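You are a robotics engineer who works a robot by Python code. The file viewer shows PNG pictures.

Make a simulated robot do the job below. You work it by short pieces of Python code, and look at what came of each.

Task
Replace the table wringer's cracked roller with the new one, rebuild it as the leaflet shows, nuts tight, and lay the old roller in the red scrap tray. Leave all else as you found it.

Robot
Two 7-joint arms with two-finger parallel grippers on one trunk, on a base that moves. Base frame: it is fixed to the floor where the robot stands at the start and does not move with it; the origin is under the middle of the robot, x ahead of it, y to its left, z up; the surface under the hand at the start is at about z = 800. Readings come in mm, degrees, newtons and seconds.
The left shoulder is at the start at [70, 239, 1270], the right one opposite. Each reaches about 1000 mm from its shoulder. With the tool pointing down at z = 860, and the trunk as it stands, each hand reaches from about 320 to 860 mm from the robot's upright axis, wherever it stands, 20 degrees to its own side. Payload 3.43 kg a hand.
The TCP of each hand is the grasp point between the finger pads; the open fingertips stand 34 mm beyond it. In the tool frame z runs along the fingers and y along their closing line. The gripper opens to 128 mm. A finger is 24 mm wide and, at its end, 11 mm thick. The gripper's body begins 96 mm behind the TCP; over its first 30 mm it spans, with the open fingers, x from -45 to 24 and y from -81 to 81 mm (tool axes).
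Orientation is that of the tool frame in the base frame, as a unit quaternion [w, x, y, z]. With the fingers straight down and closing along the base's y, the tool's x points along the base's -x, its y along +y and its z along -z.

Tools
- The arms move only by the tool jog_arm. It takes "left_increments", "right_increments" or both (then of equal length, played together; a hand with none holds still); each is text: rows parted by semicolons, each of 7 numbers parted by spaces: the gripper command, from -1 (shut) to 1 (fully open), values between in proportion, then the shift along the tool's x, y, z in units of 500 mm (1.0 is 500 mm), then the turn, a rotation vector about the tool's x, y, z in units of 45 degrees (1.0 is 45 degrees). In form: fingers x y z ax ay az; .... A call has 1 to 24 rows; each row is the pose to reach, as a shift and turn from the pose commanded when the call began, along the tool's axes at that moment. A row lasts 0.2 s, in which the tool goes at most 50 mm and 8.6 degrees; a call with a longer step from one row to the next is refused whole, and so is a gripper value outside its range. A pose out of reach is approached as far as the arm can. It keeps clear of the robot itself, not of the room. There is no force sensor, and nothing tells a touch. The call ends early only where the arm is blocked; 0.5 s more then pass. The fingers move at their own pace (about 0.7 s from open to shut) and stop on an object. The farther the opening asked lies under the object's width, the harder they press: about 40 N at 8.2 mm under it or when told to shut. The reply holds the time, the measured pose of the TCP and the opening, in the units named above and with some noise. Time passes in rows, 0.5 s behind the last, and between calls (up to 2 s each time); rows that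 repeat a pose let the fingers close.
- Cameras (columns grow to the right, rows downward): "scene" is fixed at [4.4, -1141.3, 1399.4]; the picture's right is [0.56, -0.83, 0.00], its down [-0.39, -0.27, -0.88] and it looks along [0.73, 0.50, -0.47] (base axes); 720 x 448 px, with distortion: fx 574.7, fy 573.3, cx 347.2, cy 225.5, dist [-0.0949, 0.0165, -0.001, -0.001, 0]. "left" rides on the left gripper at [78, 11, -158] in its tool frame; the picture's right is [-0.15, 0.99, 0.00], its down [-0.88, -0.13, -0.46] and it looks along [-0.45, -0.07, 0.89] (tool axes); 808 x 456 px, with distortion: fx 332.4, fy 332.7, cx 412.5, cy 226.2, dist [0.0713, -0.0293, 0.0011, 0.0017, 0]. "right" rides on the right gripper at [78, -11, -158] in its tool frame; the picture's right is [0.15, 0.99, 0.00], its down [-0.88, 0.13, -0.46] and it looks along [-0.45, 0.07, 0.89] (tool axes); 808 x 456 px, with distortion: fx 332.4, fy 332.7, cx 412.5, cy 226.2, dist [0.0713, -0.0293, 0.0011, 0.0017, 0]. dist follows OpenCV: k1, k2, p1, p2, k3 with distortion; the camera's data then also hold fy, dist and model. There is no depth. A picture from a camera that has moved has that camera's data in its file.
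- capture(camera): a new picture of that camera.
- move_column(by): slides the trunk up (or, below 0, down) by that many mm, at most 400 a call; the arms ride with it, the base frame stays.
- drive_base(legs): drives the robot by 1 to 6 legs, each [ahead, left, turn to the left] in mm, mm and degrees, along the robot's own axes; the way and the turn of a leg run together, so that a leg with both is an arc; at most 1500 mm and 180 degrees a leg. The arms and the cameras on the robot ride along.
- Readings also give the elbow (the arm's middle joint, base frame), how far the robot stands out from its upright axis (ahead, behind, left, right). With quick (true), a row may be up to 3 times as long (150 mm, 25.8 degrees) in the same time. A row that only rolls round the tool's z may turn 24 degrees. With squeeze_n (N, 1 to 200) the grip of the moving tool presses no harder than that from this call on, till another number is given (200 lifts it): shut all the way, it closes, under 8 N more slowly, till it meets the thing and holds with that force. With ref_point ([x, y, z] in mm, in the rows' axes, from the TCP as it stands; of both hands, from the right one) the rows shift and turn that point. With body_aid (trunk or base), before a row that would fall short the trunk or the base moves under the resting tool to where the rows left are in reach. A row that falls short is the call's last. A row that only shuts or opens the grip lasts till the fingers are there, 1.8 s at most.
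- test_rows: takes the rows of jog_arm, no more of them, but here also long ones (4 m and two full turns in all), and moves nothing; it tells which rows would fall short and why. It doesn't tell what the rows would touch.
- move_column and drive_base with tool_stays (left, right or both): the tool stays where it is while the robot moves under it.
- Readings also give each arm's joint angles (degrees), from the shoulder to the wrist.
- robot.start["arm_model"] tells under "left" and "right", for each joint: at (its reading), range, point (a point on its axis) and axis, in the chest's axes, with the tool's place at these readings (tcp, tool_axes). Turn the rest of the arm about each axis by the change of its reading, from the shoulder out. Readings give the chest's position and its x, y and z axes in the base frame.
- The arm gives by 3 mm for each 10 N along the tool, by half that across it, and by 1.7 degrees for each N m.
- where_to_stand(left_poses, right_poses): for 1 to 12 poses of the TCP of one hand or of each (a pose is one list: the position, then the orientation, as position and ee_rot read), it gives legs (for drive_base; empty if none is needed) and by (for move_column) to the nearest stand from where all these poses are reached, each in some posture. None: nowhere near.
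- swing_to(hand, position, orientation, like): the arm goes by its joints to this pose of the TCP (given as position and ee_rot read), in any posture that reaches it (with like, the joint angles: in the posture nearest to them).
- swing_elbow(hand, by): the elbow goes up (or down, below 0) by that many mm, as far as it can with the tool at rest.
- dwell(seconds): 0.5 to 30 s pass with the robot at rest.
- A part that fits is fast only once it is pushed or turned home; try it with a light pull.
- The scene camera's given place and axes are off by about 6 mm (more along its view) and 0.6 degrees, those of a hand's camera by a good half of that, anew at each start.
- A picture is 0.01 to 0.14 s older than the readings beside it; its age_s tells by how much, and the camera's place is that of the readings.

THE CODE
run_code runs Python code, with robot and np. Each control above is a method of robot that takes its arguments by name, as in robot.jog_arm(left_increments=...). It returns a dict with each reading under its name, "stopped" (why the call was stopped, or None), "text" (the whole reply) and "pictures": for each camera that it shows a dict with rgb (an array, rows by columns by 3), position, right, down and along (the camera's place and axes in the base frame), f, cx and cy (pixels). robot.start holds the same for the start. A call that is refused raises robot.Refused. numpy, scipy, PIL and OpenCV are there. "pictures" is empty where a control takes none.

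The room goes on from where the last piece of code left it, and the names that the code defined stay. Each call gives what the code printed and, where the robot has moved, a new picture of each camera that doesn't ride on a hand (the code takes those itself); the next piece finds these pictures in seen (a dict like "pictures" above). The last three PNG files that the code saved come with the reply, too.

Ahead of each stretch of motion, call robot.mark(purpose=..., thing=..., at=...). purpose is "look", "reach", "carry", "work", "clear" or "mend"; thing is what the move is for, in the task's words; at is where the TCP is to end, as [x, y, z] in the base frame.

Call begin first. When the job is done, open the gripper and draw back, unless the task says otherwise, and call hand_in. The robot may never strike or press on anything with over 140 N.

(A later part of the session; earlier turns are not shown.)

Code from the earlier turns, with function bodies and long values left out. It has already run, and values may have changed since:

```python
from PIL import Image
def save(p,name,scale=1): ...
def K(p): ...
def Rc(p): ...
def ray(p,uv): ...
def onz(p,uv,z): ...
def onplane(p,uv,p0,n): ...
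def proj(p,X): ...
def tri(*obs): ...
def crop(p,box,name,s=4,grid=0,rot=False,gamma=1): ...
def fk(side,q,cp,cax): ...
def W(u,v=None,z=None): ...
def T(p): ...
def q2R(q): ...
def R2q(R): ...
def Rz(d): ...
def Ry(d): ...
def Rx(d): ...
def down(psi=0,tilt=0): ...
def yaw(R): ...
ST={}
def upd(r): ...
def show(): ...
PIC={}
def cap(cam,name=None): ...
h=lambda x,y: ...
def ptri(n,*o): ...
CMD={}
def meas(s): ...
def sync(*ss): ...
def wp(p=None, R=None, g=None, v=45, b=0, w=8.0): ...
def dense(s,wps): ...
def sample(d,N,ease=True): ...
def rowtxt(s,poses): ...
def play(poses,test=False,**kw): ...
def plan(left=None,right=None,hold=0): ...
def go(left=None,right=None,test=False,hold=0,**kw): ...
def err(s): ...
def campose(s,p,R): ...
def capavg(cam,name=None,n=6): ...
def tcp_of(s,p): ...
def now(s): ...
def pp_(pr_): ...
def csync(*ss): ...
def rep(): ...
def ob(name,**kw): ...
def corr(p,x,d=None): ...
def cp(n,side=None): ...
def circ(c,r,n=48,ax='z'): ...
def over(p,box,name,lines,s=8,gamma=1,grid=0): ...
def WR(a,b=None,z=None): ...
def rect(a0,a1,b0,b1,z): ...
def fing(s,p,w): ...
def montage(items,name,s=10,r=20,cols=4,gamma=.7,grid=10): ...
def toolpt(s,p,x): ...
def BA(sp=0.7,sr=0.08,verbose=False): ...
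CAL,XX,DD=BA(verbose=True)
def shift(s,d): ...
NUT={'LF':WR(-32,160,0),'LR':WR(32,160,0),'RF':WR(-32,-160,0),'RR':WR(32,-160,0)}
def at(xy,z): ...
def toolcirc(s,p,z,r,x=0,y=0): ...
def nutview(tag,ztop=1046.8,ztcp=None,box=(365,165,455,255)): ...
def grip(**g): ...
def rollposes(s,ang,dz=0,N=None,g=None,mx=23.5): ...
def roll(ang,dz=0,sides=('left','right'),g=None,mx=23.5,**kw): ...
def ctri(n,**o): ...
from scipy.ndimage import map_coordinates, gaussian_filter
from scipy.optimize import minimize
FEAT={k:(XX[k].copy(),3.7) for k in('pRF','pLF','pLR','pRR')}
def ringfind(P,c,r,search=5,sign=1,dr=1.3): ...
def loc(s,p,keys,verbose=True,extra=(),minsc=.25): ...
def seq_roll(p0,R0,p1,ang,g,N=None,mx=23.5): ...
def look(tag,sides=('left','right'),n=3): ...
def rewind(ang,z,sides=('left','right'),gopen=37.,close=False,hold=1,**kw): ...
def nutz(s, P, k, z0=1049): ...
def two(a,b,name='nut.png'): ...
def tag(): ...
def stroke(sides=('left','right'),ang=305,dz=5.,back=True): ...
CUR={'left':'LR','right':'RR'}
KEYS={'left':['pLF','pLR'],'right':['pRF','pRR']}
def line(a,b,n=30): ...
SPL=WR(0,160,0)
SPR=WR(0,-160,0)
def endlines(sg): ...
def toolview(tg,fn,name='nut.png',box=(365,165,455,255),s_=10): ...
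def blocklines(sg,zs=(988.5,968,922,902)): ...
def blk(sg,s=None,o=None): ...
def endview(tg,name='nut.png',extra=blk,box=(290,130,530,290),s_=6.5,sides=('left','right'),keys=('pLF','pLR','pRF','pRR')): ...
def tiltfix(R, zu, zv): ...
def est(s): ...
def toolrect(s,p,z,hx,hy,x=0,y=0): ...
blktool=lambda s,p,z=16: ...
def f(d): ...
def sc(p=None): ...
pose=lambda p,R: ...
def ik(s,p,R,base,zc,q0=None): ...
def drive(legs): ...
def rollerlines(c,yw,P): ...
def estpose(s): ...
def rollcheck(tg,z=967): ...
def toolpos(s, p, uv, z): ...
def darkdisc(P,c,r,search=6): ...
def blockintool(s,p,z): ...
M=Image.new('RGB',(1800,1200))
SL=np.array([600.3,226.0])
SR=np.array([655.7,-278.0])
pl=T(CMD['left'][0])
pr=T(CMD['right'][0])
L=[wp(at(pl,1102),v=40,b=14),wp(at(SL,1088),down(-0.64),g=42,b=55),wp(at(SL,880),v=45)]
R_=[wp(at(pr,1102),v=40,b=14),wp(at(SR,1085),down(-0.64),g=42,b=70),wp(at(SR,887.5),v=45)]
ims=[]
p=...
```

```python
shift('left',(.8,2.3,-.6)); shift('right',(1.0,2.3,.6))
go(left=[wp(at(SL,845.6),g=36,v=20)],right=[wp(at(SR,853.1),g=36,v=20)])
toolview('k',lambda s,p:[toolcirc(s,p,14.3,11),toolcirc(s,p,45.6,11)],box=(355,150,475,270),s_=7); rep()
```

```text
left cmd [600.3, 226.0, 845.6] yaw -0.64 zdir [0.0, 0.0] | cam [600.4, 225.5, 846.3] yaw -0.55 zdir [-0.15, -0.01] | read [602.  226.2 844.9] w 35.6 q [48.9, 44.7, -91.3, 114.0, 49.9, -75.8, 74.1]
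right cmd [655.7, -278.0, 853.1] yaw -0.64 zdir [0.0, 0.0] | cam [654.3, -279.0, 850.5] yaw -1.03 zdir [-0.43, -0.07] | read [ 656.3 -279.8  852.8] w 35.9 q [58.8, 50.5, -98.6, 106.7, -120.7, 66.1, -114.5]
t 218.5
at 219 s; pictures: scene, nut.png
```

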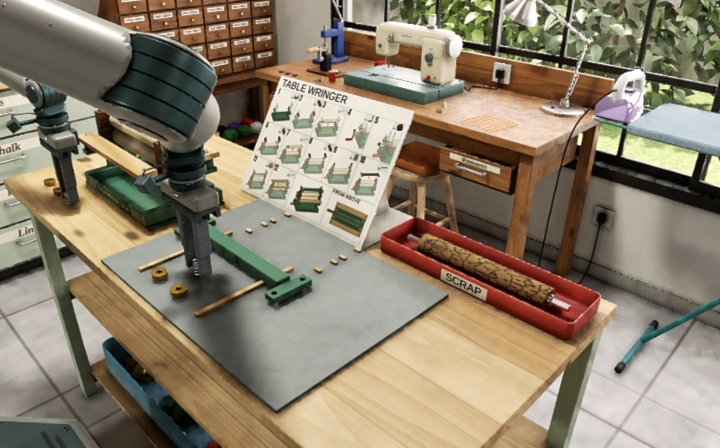

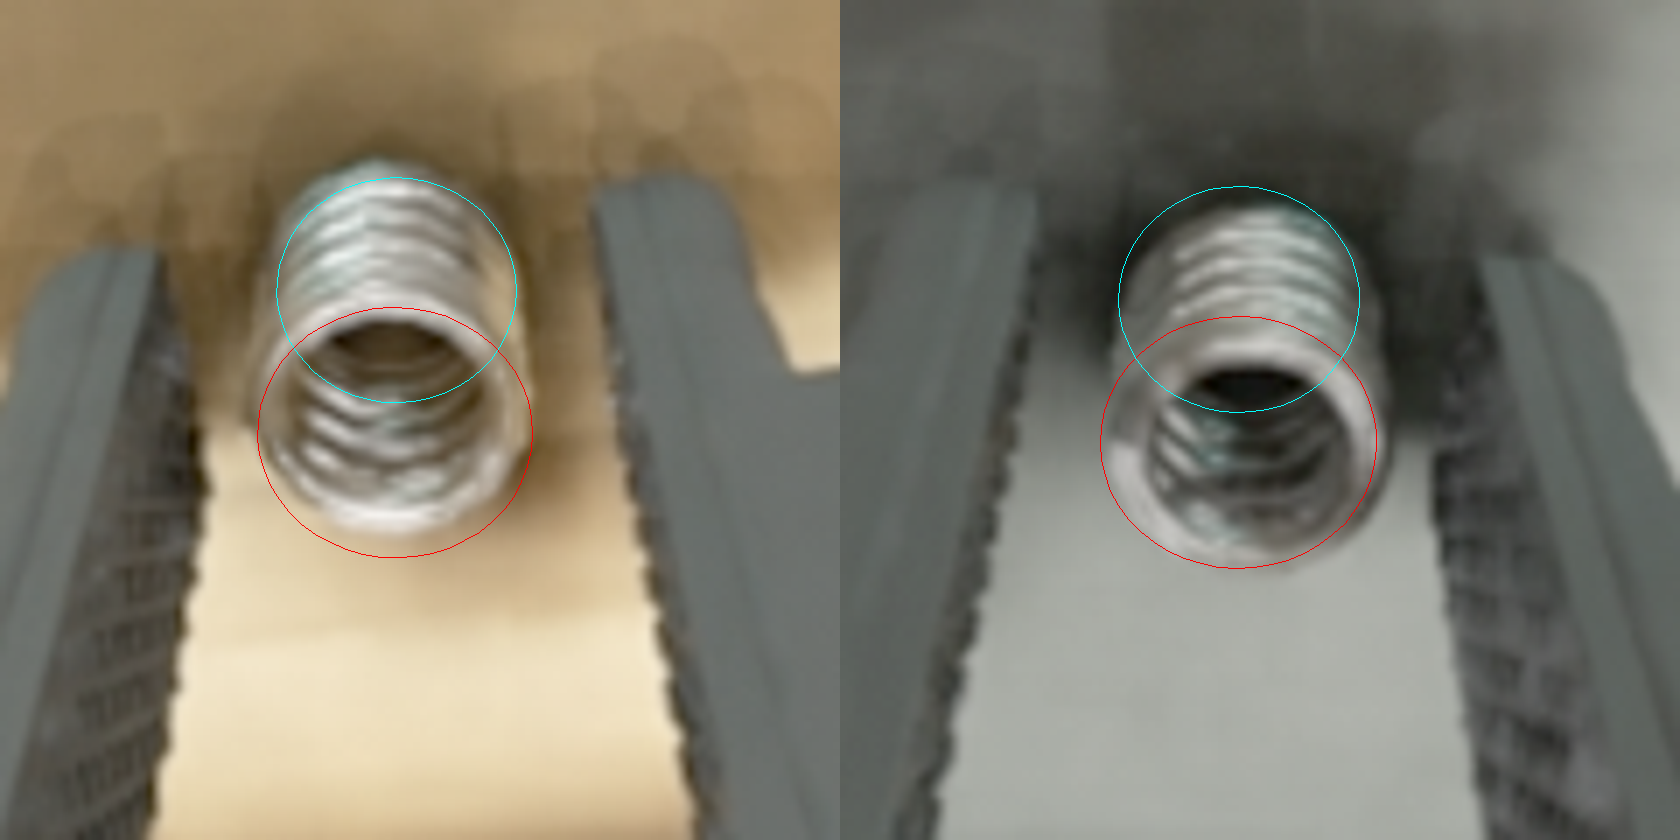

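```python
grip(left=0,right=0); print(ST['left_grip_width'],ST['right_grip_width'])
assert 19<ST['left_grip_width']<25 and 19<ST['right_grip_width']<25
robot.mark(purpose='carry',thing='springs',at=W(*at(SPL,1034.3)).tolist())
L=[wp(at(SL,1108),b=70),wp(at(SPL,1108),b=14),wp(at(SPL,1060),v=25)]
R_=[wp(at(SR,1108),b=110),wp(at(SPR,1108),b=14),wp(at(SPR,1060),v=25)]
go(left=L,right=R_,hold=1); rep()
o=endview('l',extra=lambda sg,s,o:[toolcirc(s,PIC[s[0]+'l'],14.3,11)*0+T(o[0][0]+circ((0,0,14.3),11)@o[0][1].T),T(o[0][0]+circ((0,0,45.6),11)@o[0][1].T)]+[circ(WR(-32,160*sg,1046.0),4),circ(WR(32,160*sg,1046.0),4),circ(WR(0,160*sg,1003),7)],box=(330,140,500,280),s_=6)
```

```text
21.9 22.3
left cmd [771.8, 290.7, 1060.0] yaw -0.64 zdir [0.0, 0.0] | cam [772.2, 288.9, 1062.8] yaw -0.58 zdir [-0.17, -0.1] | read [ 774.1  288.1 1060.5] w 21.9 q [71.1, 47.0, -78.4, 102.6, 76.8, -90.5, 53.5]
right cmd [768.2, -29.2, 1060.0] yaw -0.64 zdir [0.0, 0.0] | cam [769.7, -32.1, 1060.0] yaw -1.04 zdir [-0.14, -0.02] | read [ 768.5  -31.9 1059.5] w 22.3 q [79.0, 20.9, -90.2, 96.6, -101.0, 87.0, -103.0]
t 223.4
left loc [773.1, 288.9, 1062.8] yaw -0.58 zdir [-0.16, -0.1] d [ 0.8  0.  -0. ] [('pLF', np.float64(0.76), [0.0, 0.0])]
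right loc [768.3, -32.1, 1060.0] yaw -1.04 zdir [-0.16, -0.02] d [-1.4  0.   0. ] [('pRF', np.float64(0.63), [0.0, -0.0])]
at 223 s; pictures: scene, nut.png
```

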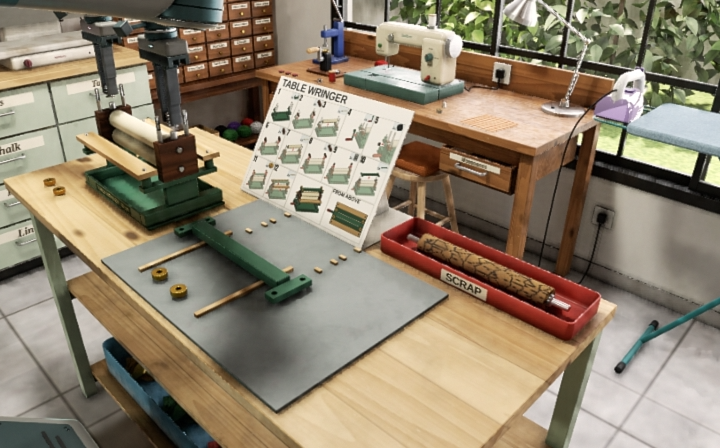

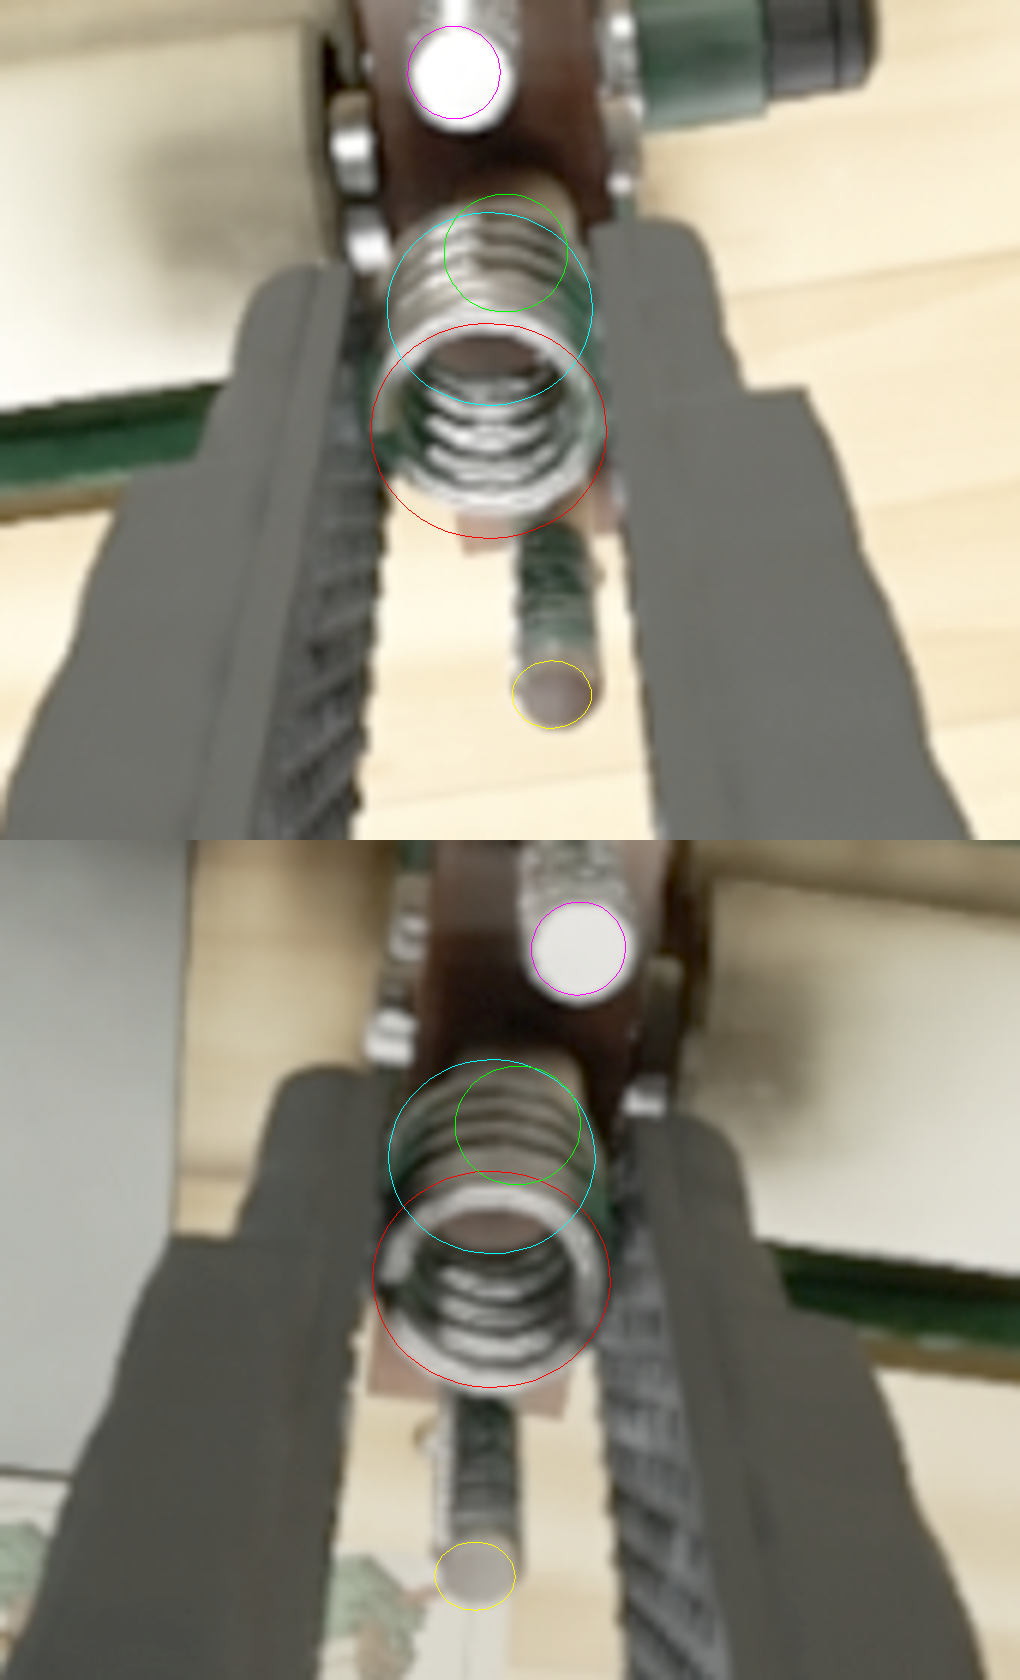

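```python
def brightdisc(P,c,r,search=8,sign=1):
    g=np.log(P['rgb'].astype(float).mean(2)+10)*sign
    a,o=proj(P,W(circ(c,r-.5,32)[:-1])),proj(P,W(circ(c,r+.5,32)[:-1]))
    S=lambda q,d: map_coordinates(g,[q[:,1]+d[1],q[:,0]+d[0]],order=1,mode='nearest')
    sc_=lambda d: -np.mean(np.tanh((S(a,d)-S(o,d))*3))
    d=min([(x,y) for x in np.arange(-search,search+.1,.5) for y in np.arange(-search,search+.1,.5)],key=sc_)
    r_=minimize(sc_,d,method='Nelder-Mead',options=dict(xatol=.02,initial_simplex=np.array(d)+np.array([[0,0],[.4,0],[0,.4]])))
    return proj(P,W(c))+r_.x,-r_.fun
ims=[]
for k in ['lM','lN','ll','rM','rN','rl']:
    s='left' if k[0]=='l' else 'right'; S=k[0].upper(); p=PIC[k]; P=corr(p,CAL[k[0]])
    c=at(NUT[S+'F'],1045.5); uv,sc_=brightdisc(P,c,4.0)
    (t,R),Q=loc(s,p,['p'+S+'F'],verbose=False,extra=[(c,uv)],minsc=.42)
    print(k,pp_((t,R)),np.round(uv,2),round(sc_,2), 'stud on plane',T(onplane(P,uv,W(c),np.array([0,0,1.]))))
    if k[1]!='M': ims.append(over(Q,(370,140,450,275),'/tmp/_t.jpg',[circ(c,4),circ(at(NUT[S+'R'],1045.5),4),circ(at(SPL if S=='L' else SPR,988.5),8),toolcirc(s,Q,14.3,11)*0+T(t+circ((0,0,14.3),11)@R.T)],6,gamma=.6))
M=Image.new('RGB',(480*4,810))
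for i,im in enumerate(ims): M.paste(im,(480*i,0))
M.save('nut.png')
```

```text
lM [772.0, 289.7, 1033.3] yaw -0.66 zdir [0.16, -0.23] [402.5 171.5] 0.94 stud on plane [ 740.9  291.5 1045.5]
lN [771.2, 289.9, 1058.7] yaw -0.73 zdir [0.09, -0.31] [403.8 157.4] 0.96 stud on plane [ 739.9  292.  1045.5]
ll [772.9, 288.3, 1061.0] yaw -0.62 zdir [-0.12, -0.02] [406.5 152.6] 0.93 stud on plane [ 739.7  291.7 1045.5]
rM [768.0, -29.8, 1034.1] yaw -0.73 zdir [-0.09, 0.15] [423.4 173.2] 0.95 stud on plane [ 737.1  -28.2 1045.5]
rN [767.4, -29.4, 1059.1] yaw -0.68 zdir [-0.01, 0.09] [420.9 158.8] 0.93 stud on plane [ 737.6  -28.9 1045.5]
rl [768.2, -32.4, 1059.4] yaw -1.06 zdir [-0.16, 0.03] [426.5 157.9] 0.95 stud on plane [ 737.8  -28.5 1045.5]
at 223 s; pictures: nut.png
```

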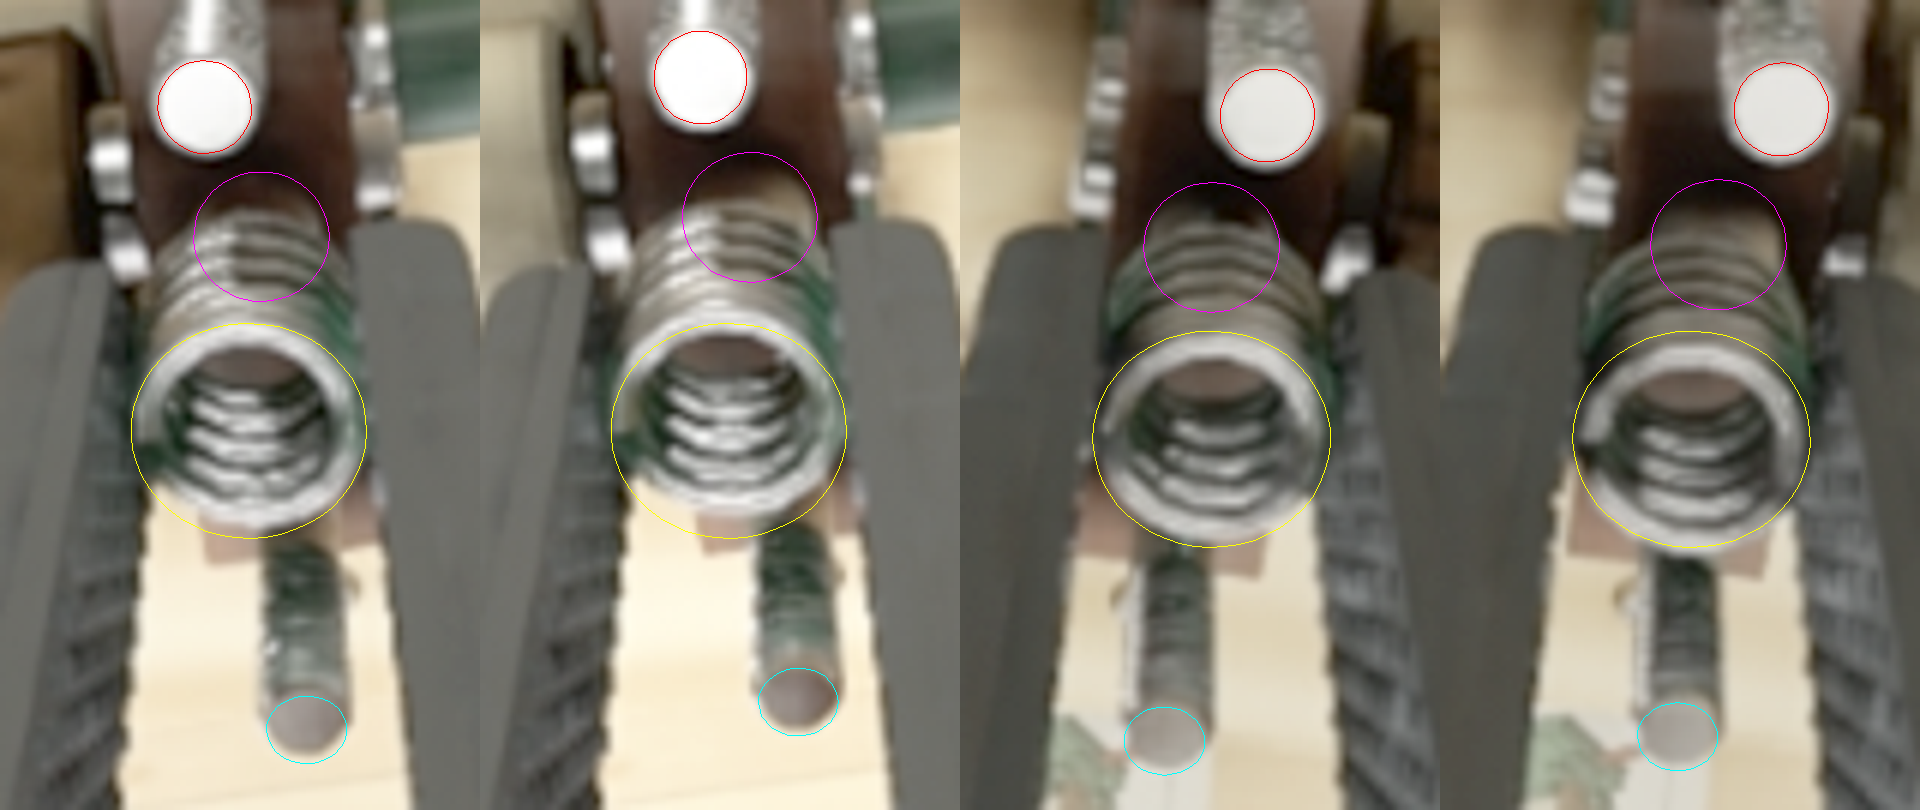

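```python
pl=T(CMD['left'][0]); pr=T(CMD['right'][0])
go(left=[wp(pl+(0.1,1.6,-7),v=8,b=3),wp(pl+(0.1,1.6,-26.3),v=8)],right=[wp(pr+(-1,2.8,-7),v=8,b=3),wp(pr+(-1,2.8,-25),v=8)]); rep()
def springcheck(tg):
    ims=[]
    for s in('left','right'):
        capavg(s,s[0]+tg,4)
        for k in (s[0]+'M',s[0]+tg):
            S=k[0].upper(); p=PIC[k]; P=corr(p,CAL[k[0]])
            c=at(NUT[S+'F'],1045.5); uv,sc_=brightdisc(P,c,4.0)
            (t,R),Q=loc(s,p,['p'+S+'F'],verbose=False,extra=[(c,uv)],minsc=.42); print(k,pp_((t,R)),np.round(uv,2),round(sc_,2))
            C=SPL if S=='L' else SPR
            ims.append(over(Q,(370,140,450,275),'/tmp/_t.jpg',[circ(c,4),circ(at(C,988.5),11),circ(at(C,1020),11)],6,gamma=.6))
    M=Image.new('RGB',(480*4,810))
    for i,im in enumerate(ims): M.paste(im,(480*i,0))
    M.save('nut.png')
springcheck('m')
```

```text
left cmd [771.9, 292.3, 1033.7] yaw -0.64 zdir [0.0, 0.0] | cam [771.9, 289.4, 1047.3] yaw -0.42 zdir [0.05, 0.38] | read [ 773.2  289.4 1044.9] w 22.0 q [69.6, 46.6, -78.7, 101.5, 75.3, -89.3, 53.0]
right cmd [767.2, -26.4, 1035.0] yaw -0.64 zdir [0.0, 0.0] | cam [767.9, -29.7, 1036.0] yaw -1.07 zdir [0.23, 0.09] | read [ 765.5  -30.9 1036.6] w 22.3 q [77.1, 20.4, -91.3, 95.2, -103.0, 85.2, -103.4]
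t 224.9
lM [772.0, 289.7, 1033.3] yaw -0.66 zdir [0.16, -0.23] [402.5 171.5] 0.94
lm [771.9, 289.4, 1045.7] yaw -0.44 zdir [0.08, 0.42] [404.  163.3] 0.95
rM [768.0, -29.8, 1034.1] yaw -0.73 zdir [-0.09, 0.15] [423.4 173.2] 0.95
rm [766.2, -30.3, 1035.9] yaw -1.10 zdir [0.2, 0.17] [423.4 175.9] 0.94
at 225 s; pictures: scene, nut.png
```

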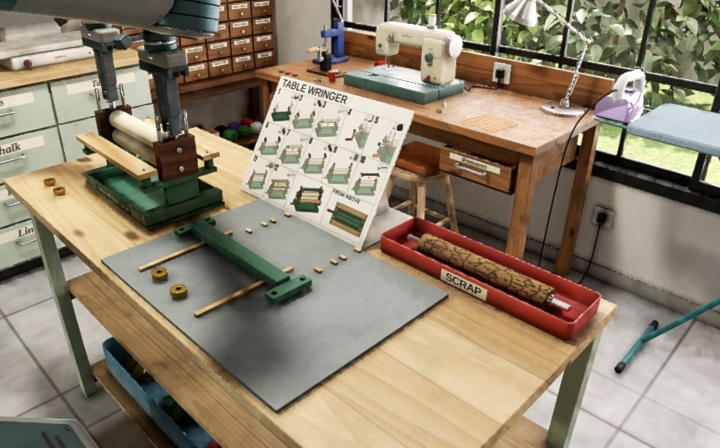

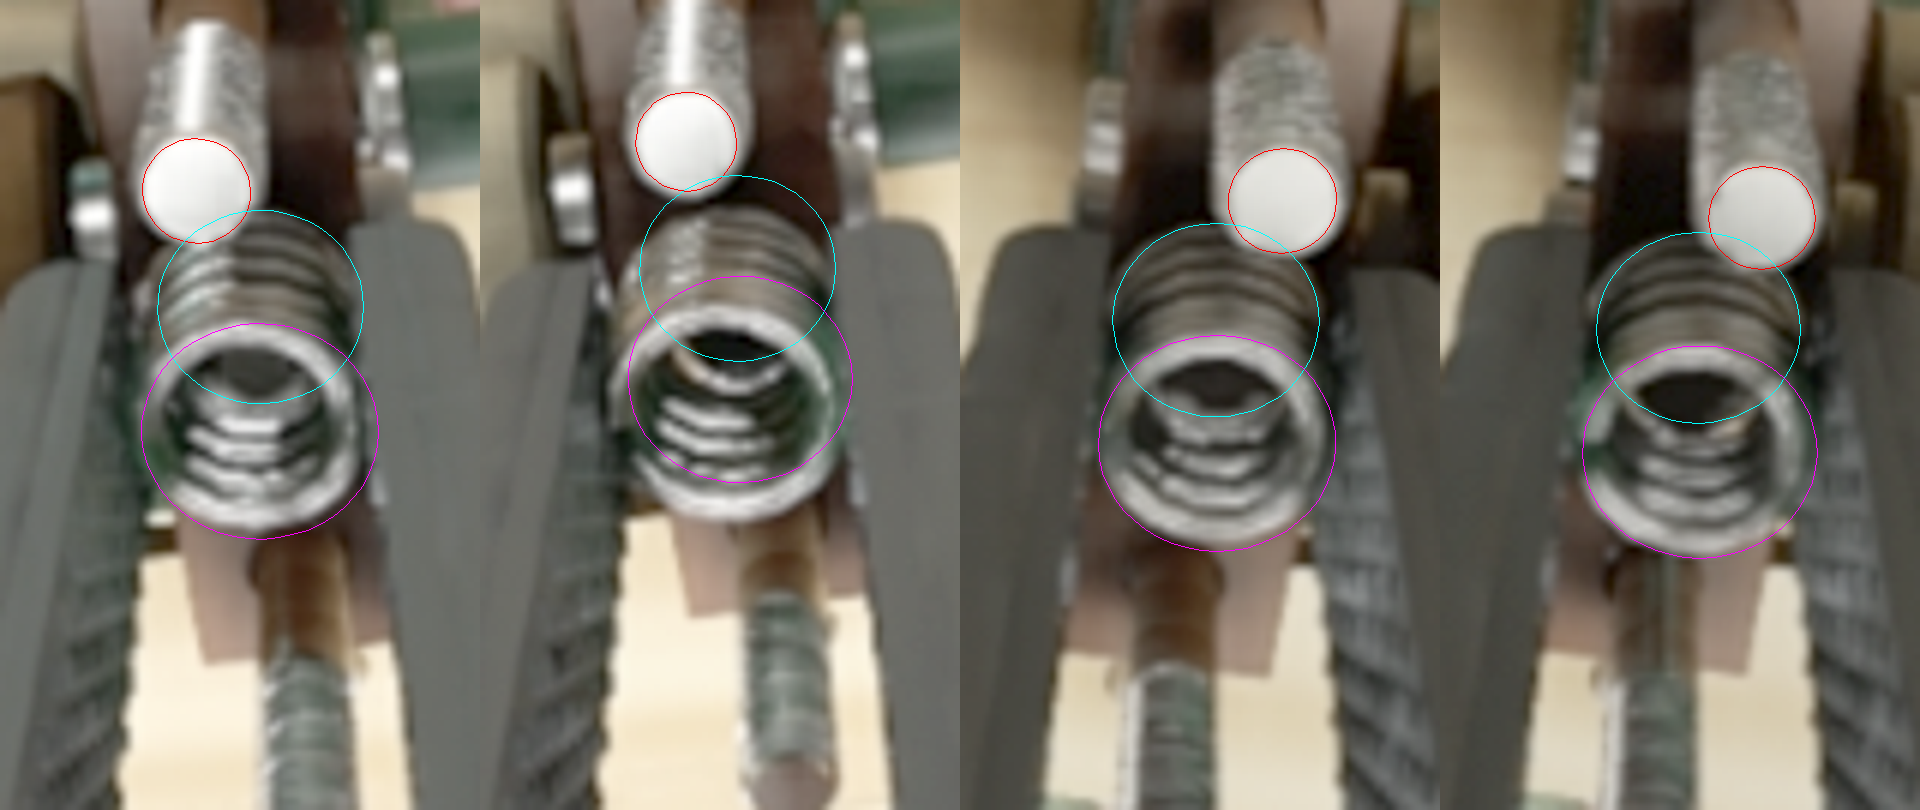

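```python
robot.mark(purpose='mend',thing='left spring',at=W(*at(SPL,1034.3)).tolist())
pl=T(CMD['left'][0])
go(left=[wp(pl+(0.6,0.2,11),v=8),wp(pl+(1.7,0.7,9.5),v=1.3),wp(pl+(1.7,0.7,0),v=5)]); rep()
springcheck('n')
```

```text
left cmd [773.6, 293.0, 1033.7] yaw -0.64 zdir [0.0, 0.0] | cam [774.5, 290.4, 1034.2] yaw -0.57 zdir [-0.21, 0.03] | read [ 775.1  290.2 1033.3] w 21.9 q [70.0, 46.8, -80.3, 101.1, 75.5, -87.7, 52.7]
right cmd [767.2, -26.4, 1035.0] yaw -0.64 zdir [0.0, 0.0] | cam [767.6, -29.7, 1035.5] yaw -1.00 zdir [-0.1, -0.1] | read [ 768.2  -30.1 1037. ] w 22.3 q [77.4, 20.5, -91.1, 95.7, -102.6, 85.6, -103.1]
t 226.6
lM [772.0, 289.7, 1033.3] yaw -0.66 zdir [0.16, -0.23] [402.5 171.5] 0.94
ln [774.6, 290.6, 1033.1] yaw -0.60 zdir [-0.18, 0.09] [399.6 165.9] 0.95
rM [768.0, -29.8, 1034.1] yaw -0.73 zdir [-0.09, 0.15] [423.4 173.2] 0.95
rn [766.9, -29.9, 1035.9] yaw -1.04 zdir [-0.12, -0.02] [422.7 174.1] 0.93
at 227 s; pictures: scene, nut.png
```

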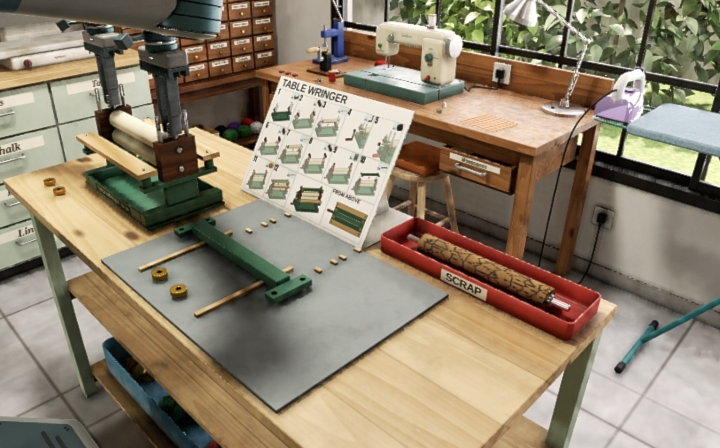

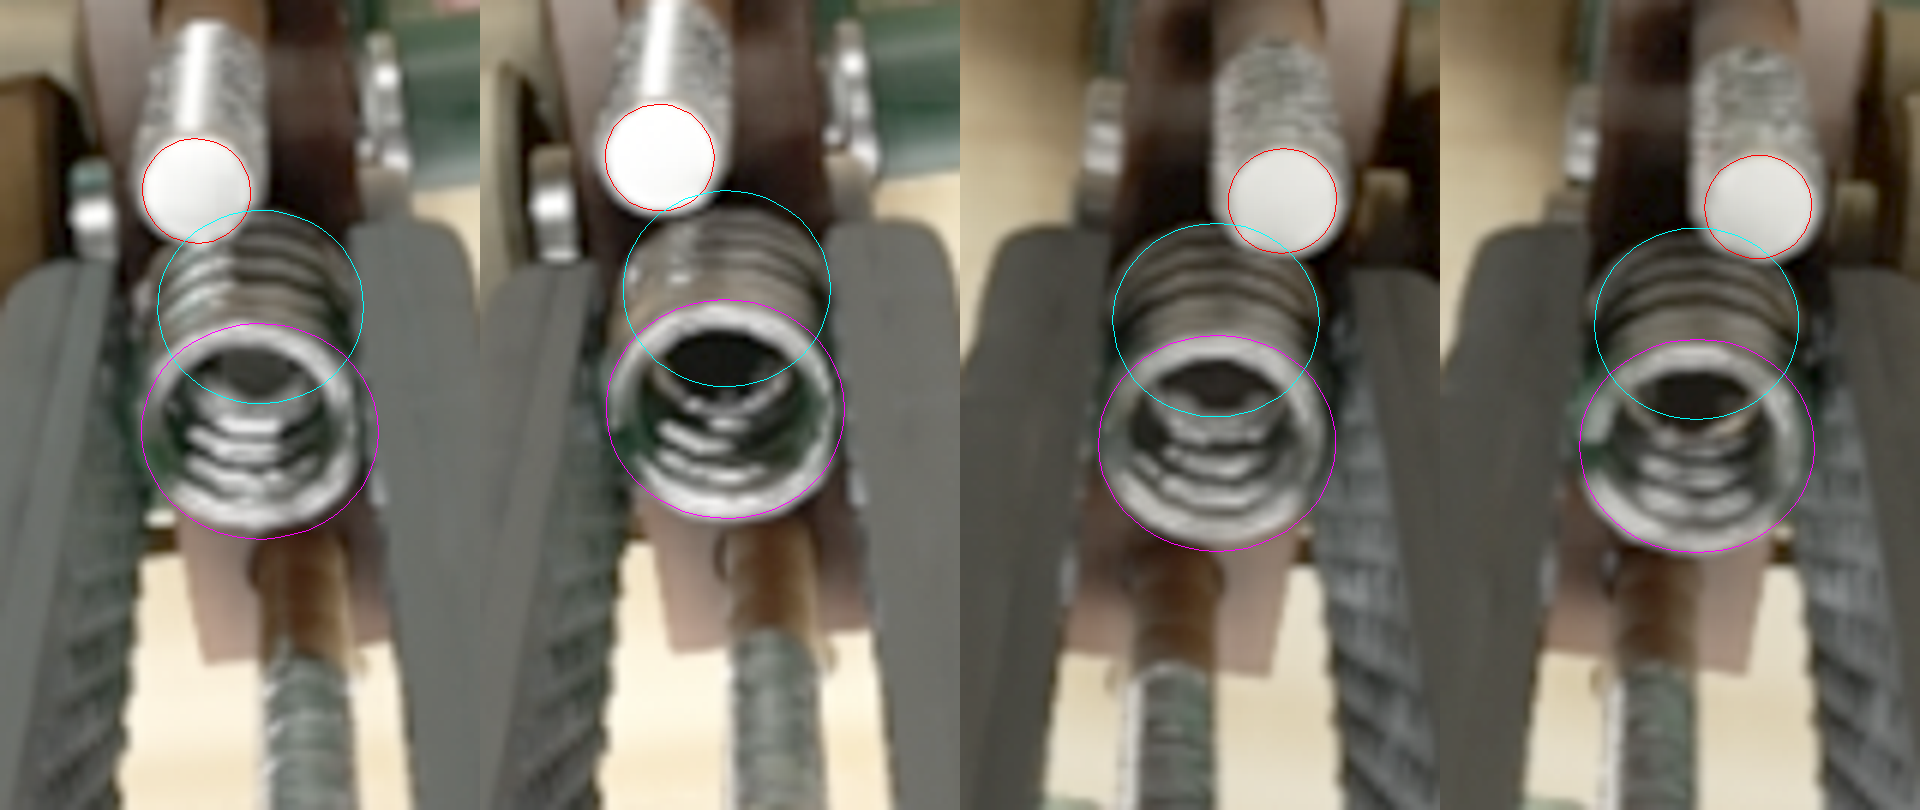

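```python
M=Image.new('RGB',(808*2,456*3))
for i,k in enumerate(['lG','rG','lH','rH','lI','rJ']):
    M.paste(Image.fromarray(PIC[k]['rgb']),((i%2)*808,(i//2)*456)); print(k,pp_(tcp_of('left' if k[0]=='l' else 'right',PIC[k])))
M.save('ref.png')
M=Image.new('RGB',(400*4,400*3))
for i,k in enumerate(['l18','l20','lA','lB','r18','r20','rA','rB','lC','rC','lD','rD']):
    M.paste(crop(PIC[k],(360,160,460,260),'/tmp/_t.jpg',4,gamma=.6),((i%4)*400,(i//4)*400)); print(k,pp_(tcp_of('left' if k[0]=='l' else 'right',PIC[k])))
M.save('ref2.png')
print(KEYS,CUR,{k:(np.round(v[0],1),v[1:]) for k,v in FEAT.items()})
```

```text
lG [744.4, 375.1, 1112.7] yaw 7.96 zdir [0.1, -0.21]
rG [769.6, 130.5, 1052.6] yaw -90.70 zdir [0.25, -0.0]
lH [744.9, 374.7, 1112.7] yaw 7.93 zdir [0.08, -0.21]
rH [770.9, 130.2, 1084.0] yaw -90.65 zdir [0.3, 0.4]
lI [771.5, 292.3, 1069.4] yaw -0.80 zdir [0.04, -0.23]
rJ [735.9, -290.3, 848.3] yaw -90.68 zdir [0.09, 0.04]
l18 [737.7, 292.4, 1086.0] yaw 103.03 zdir [0.43, 0.1]
l20 [738.4, 291.4, 1101.2] yaw 102.99 zdir [0.26, -0.14]
lA [600.3, 299.7, 855.3] yaw -41.80 zdir [-0.26, -0.21]
lB [599.5, 300.1, 843.8] yaw -41.94 zdir [-0.14, -0.23]
r18 [737.0, -28.7, 1083.3] yaw 60.87 zdir [-0.01, -0.38]
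r20 [737.7, -28.5, 1100.1] yaw 60.74 zdir [0.26, -0.37]
rA [591.7, -239.8, 853.1] yaw -89.86 zdir [0.29, 0.04]
rB [592.8, -239.9, 848.7] yaw -89.80 zdir [0.44, -0.03]
lC [600.5, 298.9, 843.2] yaw -41.85 zdir [0.07, 0.1]
rC [592.3, -239.0, 843.2] yaw -90.28 zdir [-0.14, 0.3]
lD [601.0, 376.3, 840.1] yaw 0.23 zdir [0.04, -0.15]
rD [590.5, -315.7, 852.3] yaw -89.90 zdir [0.01, 0.38]
{'left': ['pLF', 'pLR'], 'right': ['pRF', 'pRR']} {'left': 'LR', 'right': 'RR'} {'pRF': (array([690.3, -27.9, 937.4]), (3.7,)), 'pLF': (array([694.2, 291.8, 937.3]), (3.7,)), 'pLR': (array([849.7, 289.7, 938.4]), (3.7,)), 'pRR': (array([846.1, -29.8, 937.3]), (3.7,)), 'LF': (array([ 739.8,  291.1, 1046.8]), (4.5,)), 'LR': (array([ 803.8,  290.4, 1046.8]), (4.5,)), 'RF': (array([ 736.2,  -28.9, 1046.8]), (4.5,)), 'RR': (array([ 800.2,  -29.6, 1046.8]), (4.5,))}
at 227 s; pictures: ref.png, ref2.png
```

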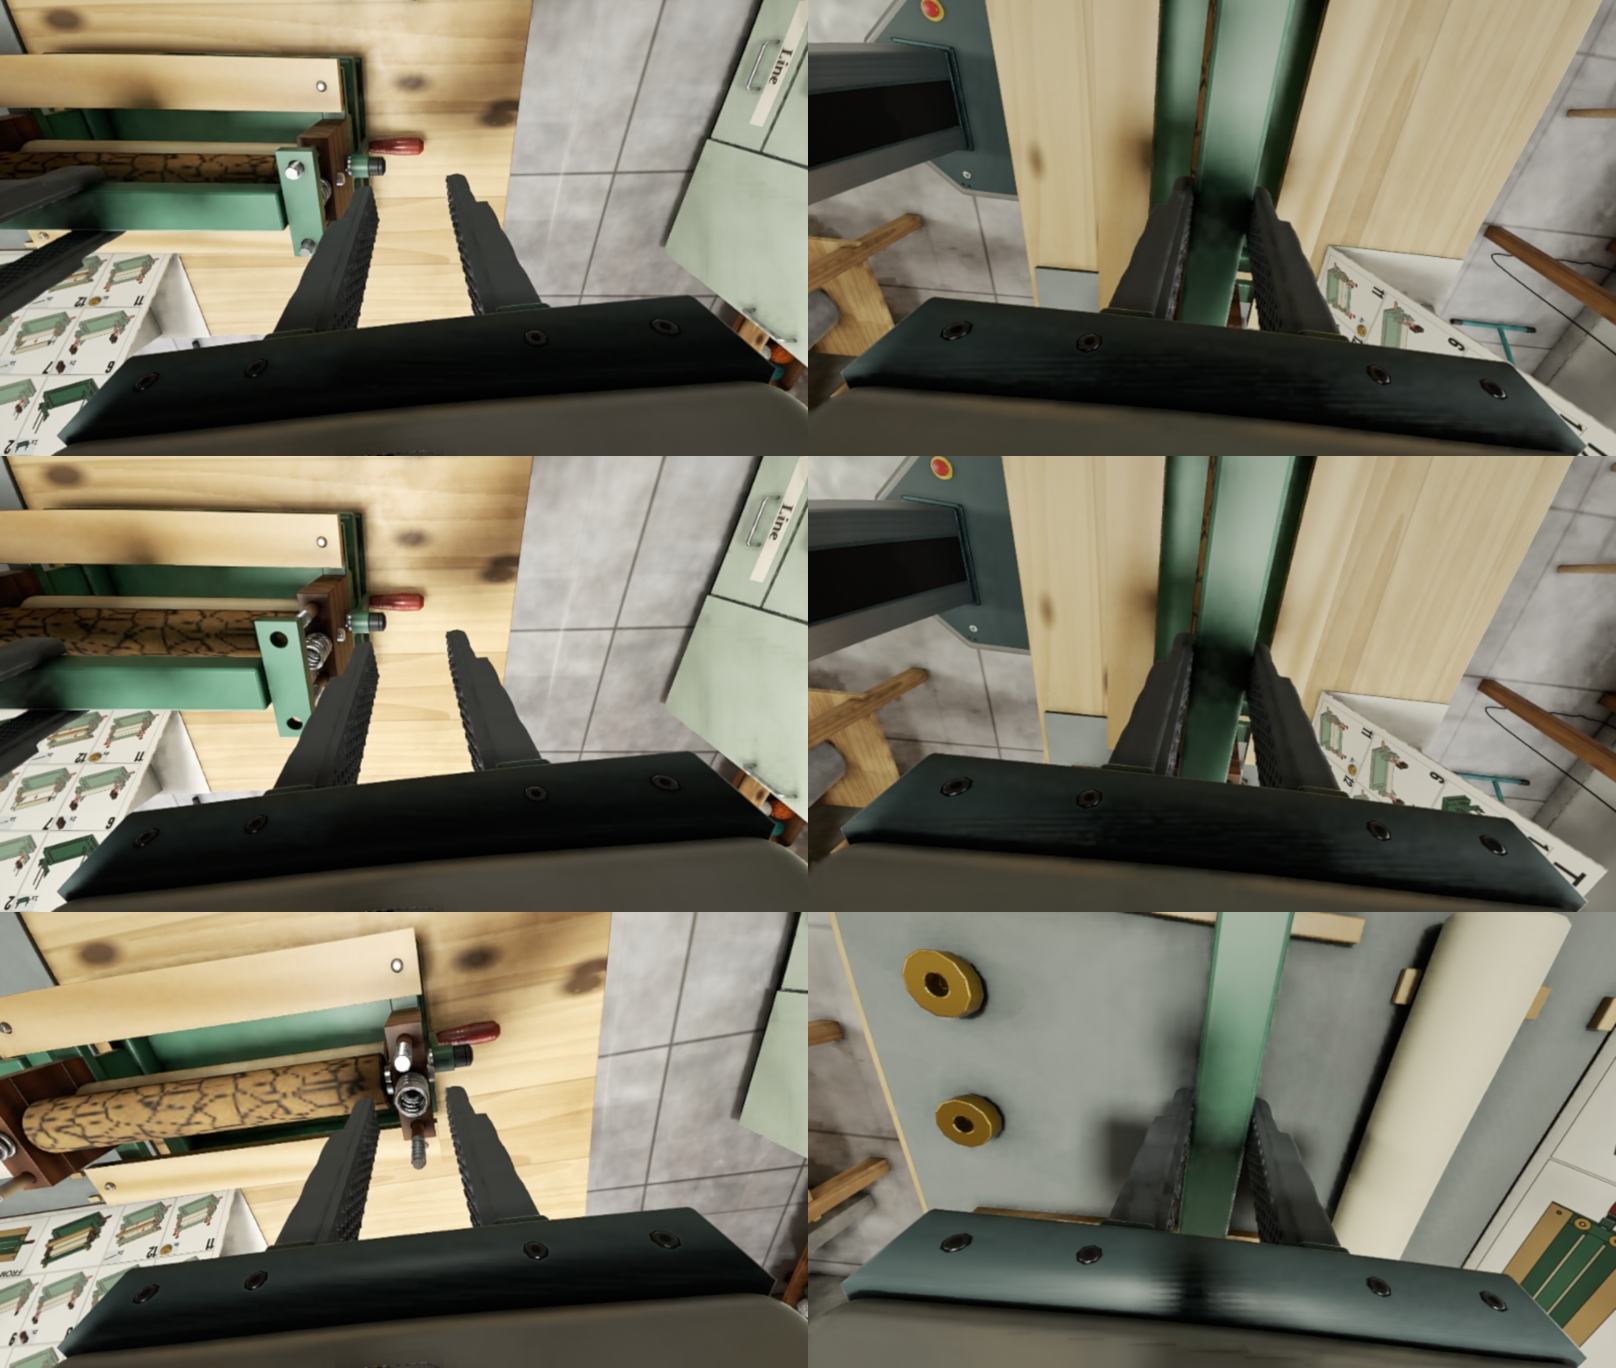

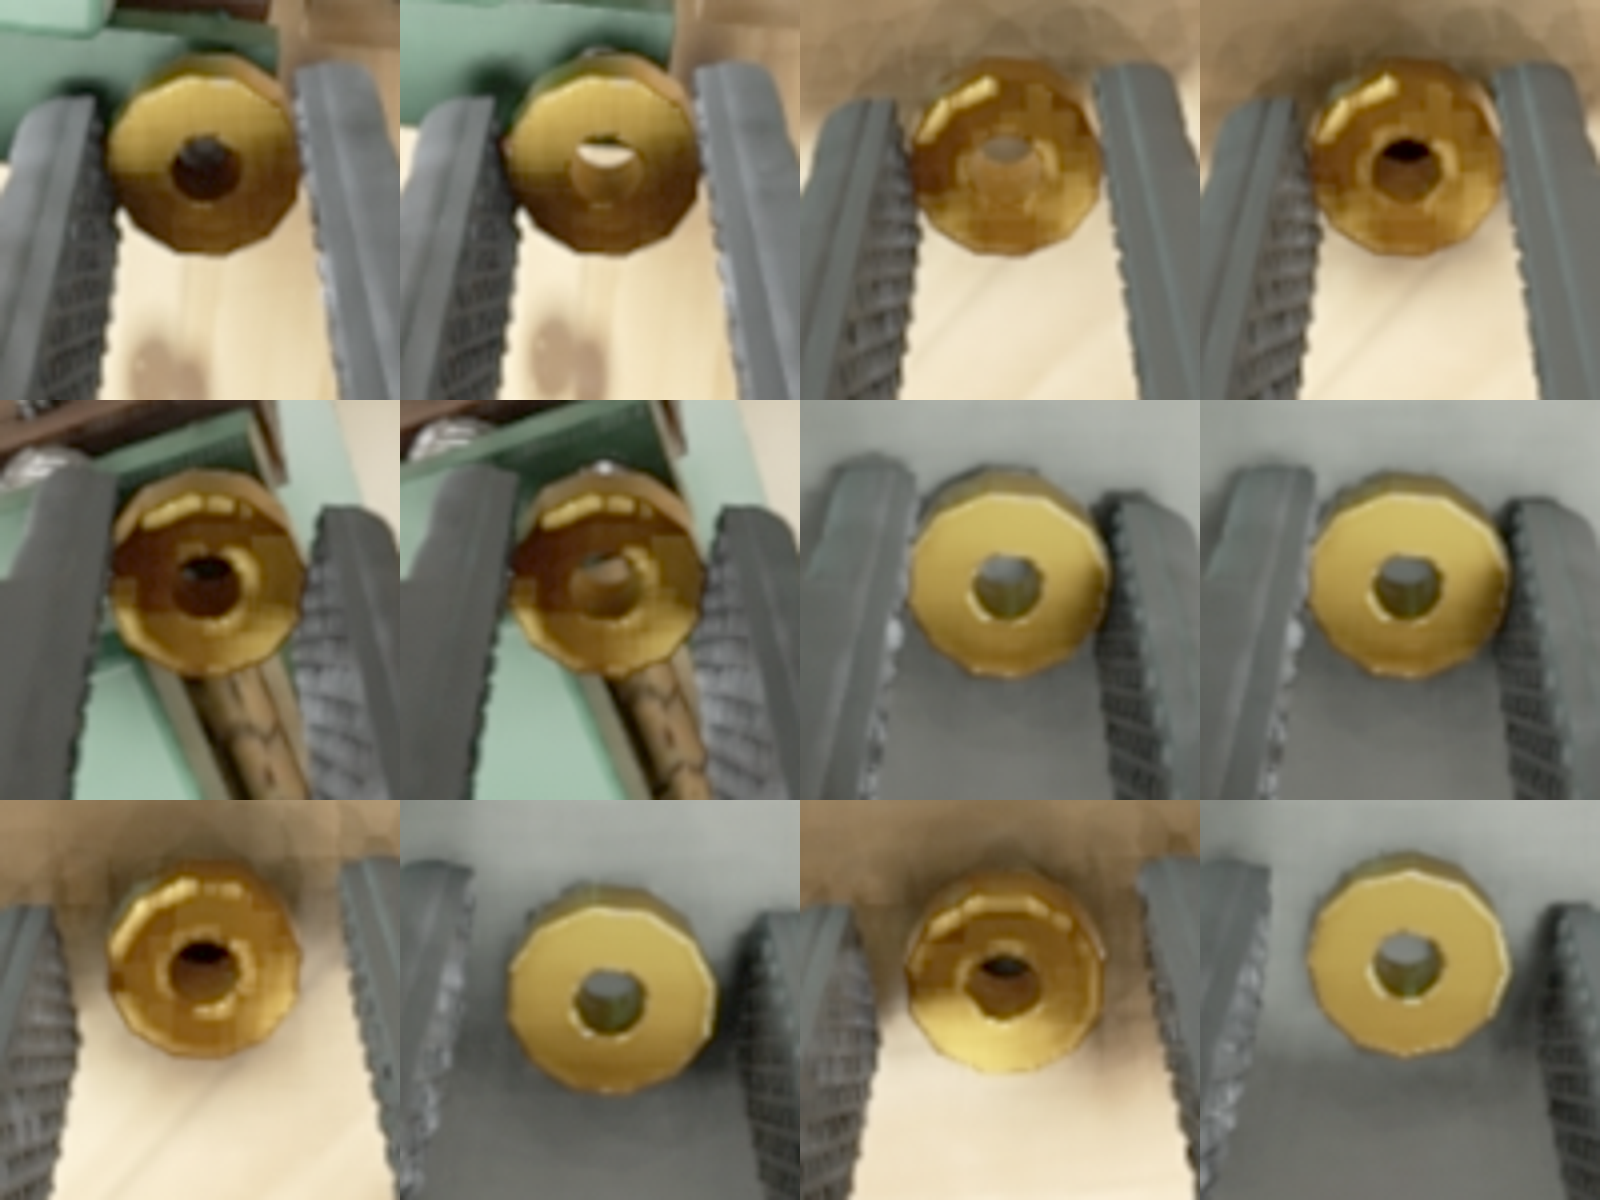

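```python
robot.mark(purpose='clear',thing='springs',at=W(*at(SPL,1100)).tolist())
grip(left=38,right=38)
springcheck('o')
shift('left',(0.7,-2.6,0)); shift('right',(0,-3.4,1))
NLF=np.array([600.2,299.4]); BARP=np.array([735.3,-290.4])
robot.mark(purpose='reach',thing='top bar and a nut',at=W(*at(BARP,848.2)).tolist())
pl=T(CMD['left'][0]); pr=T(CMD['right'][0])
L=[wp(at(pl,1102),v=40,b=14),wp(at(NLF,1088),down(18),g=42,b=55),wp(at(NLF,862),v=45)]
R_=[wp(at(pr,1102),v=40,b=14),wp(at(BARP,1085),down(-90.35),g=50,b=90),wp(at(BARP,878),v=45)]
r=go(left=L,right=R_,test=True)
if 'every row is in reach' in r['text']:
    go(left=L,right=R_,hold=1); rep()
    p=capavg('left','lp',3); zt=862
    a=over(corr(p,CAL['l']),(355,130,475,250),'/tmp/_t.jpg',[toolcirc('left',p,zt-814.5,14.6),toolcirc('left',p,zt-814.5,5)],7,gamma=.6); a.save('ref.png')
    p=capavg('right','rp',3); save(p,'ref2.png',2)
```

```text
lM [772.0, 289.7, 1033.3] yaw -0.66 zdir [0.16, -0.23] [402.5 171.5] 0.94
lo [774.4, 290.2, 1032.8] yaw -0.59 zdir [-0.23, 0.05] [400.6 166.4] 0.95
rM [768.0, -29.8, 1034.1] yaw -0.73 zdir [-0.09, 0.15] [423.4 173.2] 0.95
ro [765.8, -29.7, 1035.6] yaw -1.10 zdir [-0.15, -0.08] [421.8 176.7] 0.93
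19 rows: every row is in reach
left cmd [600.2, 299.4, 862.0] yaw 18.00 zdir [0.0, 0.0] | cam [602.3, 300.1, 864.7] yaw 17.86 zdir [-0.06, 0.1] | read [602.5 298.6 863.3] w 42.0 q [48.2, 54.4, -87.9, 116.2, 52.9, -73.3, 84.8]
right cmd [735.3, -290.4, 878.0] yaw -90.35 zdir [0.0, 0.0] | cam [732.1, -289.1, 876.3] yaw -90.41 zdir [-0.02, 0.14] | read [ 733.2 -290.4  877.2] w 50.3 q [60.1, 47.3, -90.9, 96.1, -113.9, 69.9, -36.3]
t 231.9
at 232 s; pictures: scene, nut.png, ref.png, ref2.png
```

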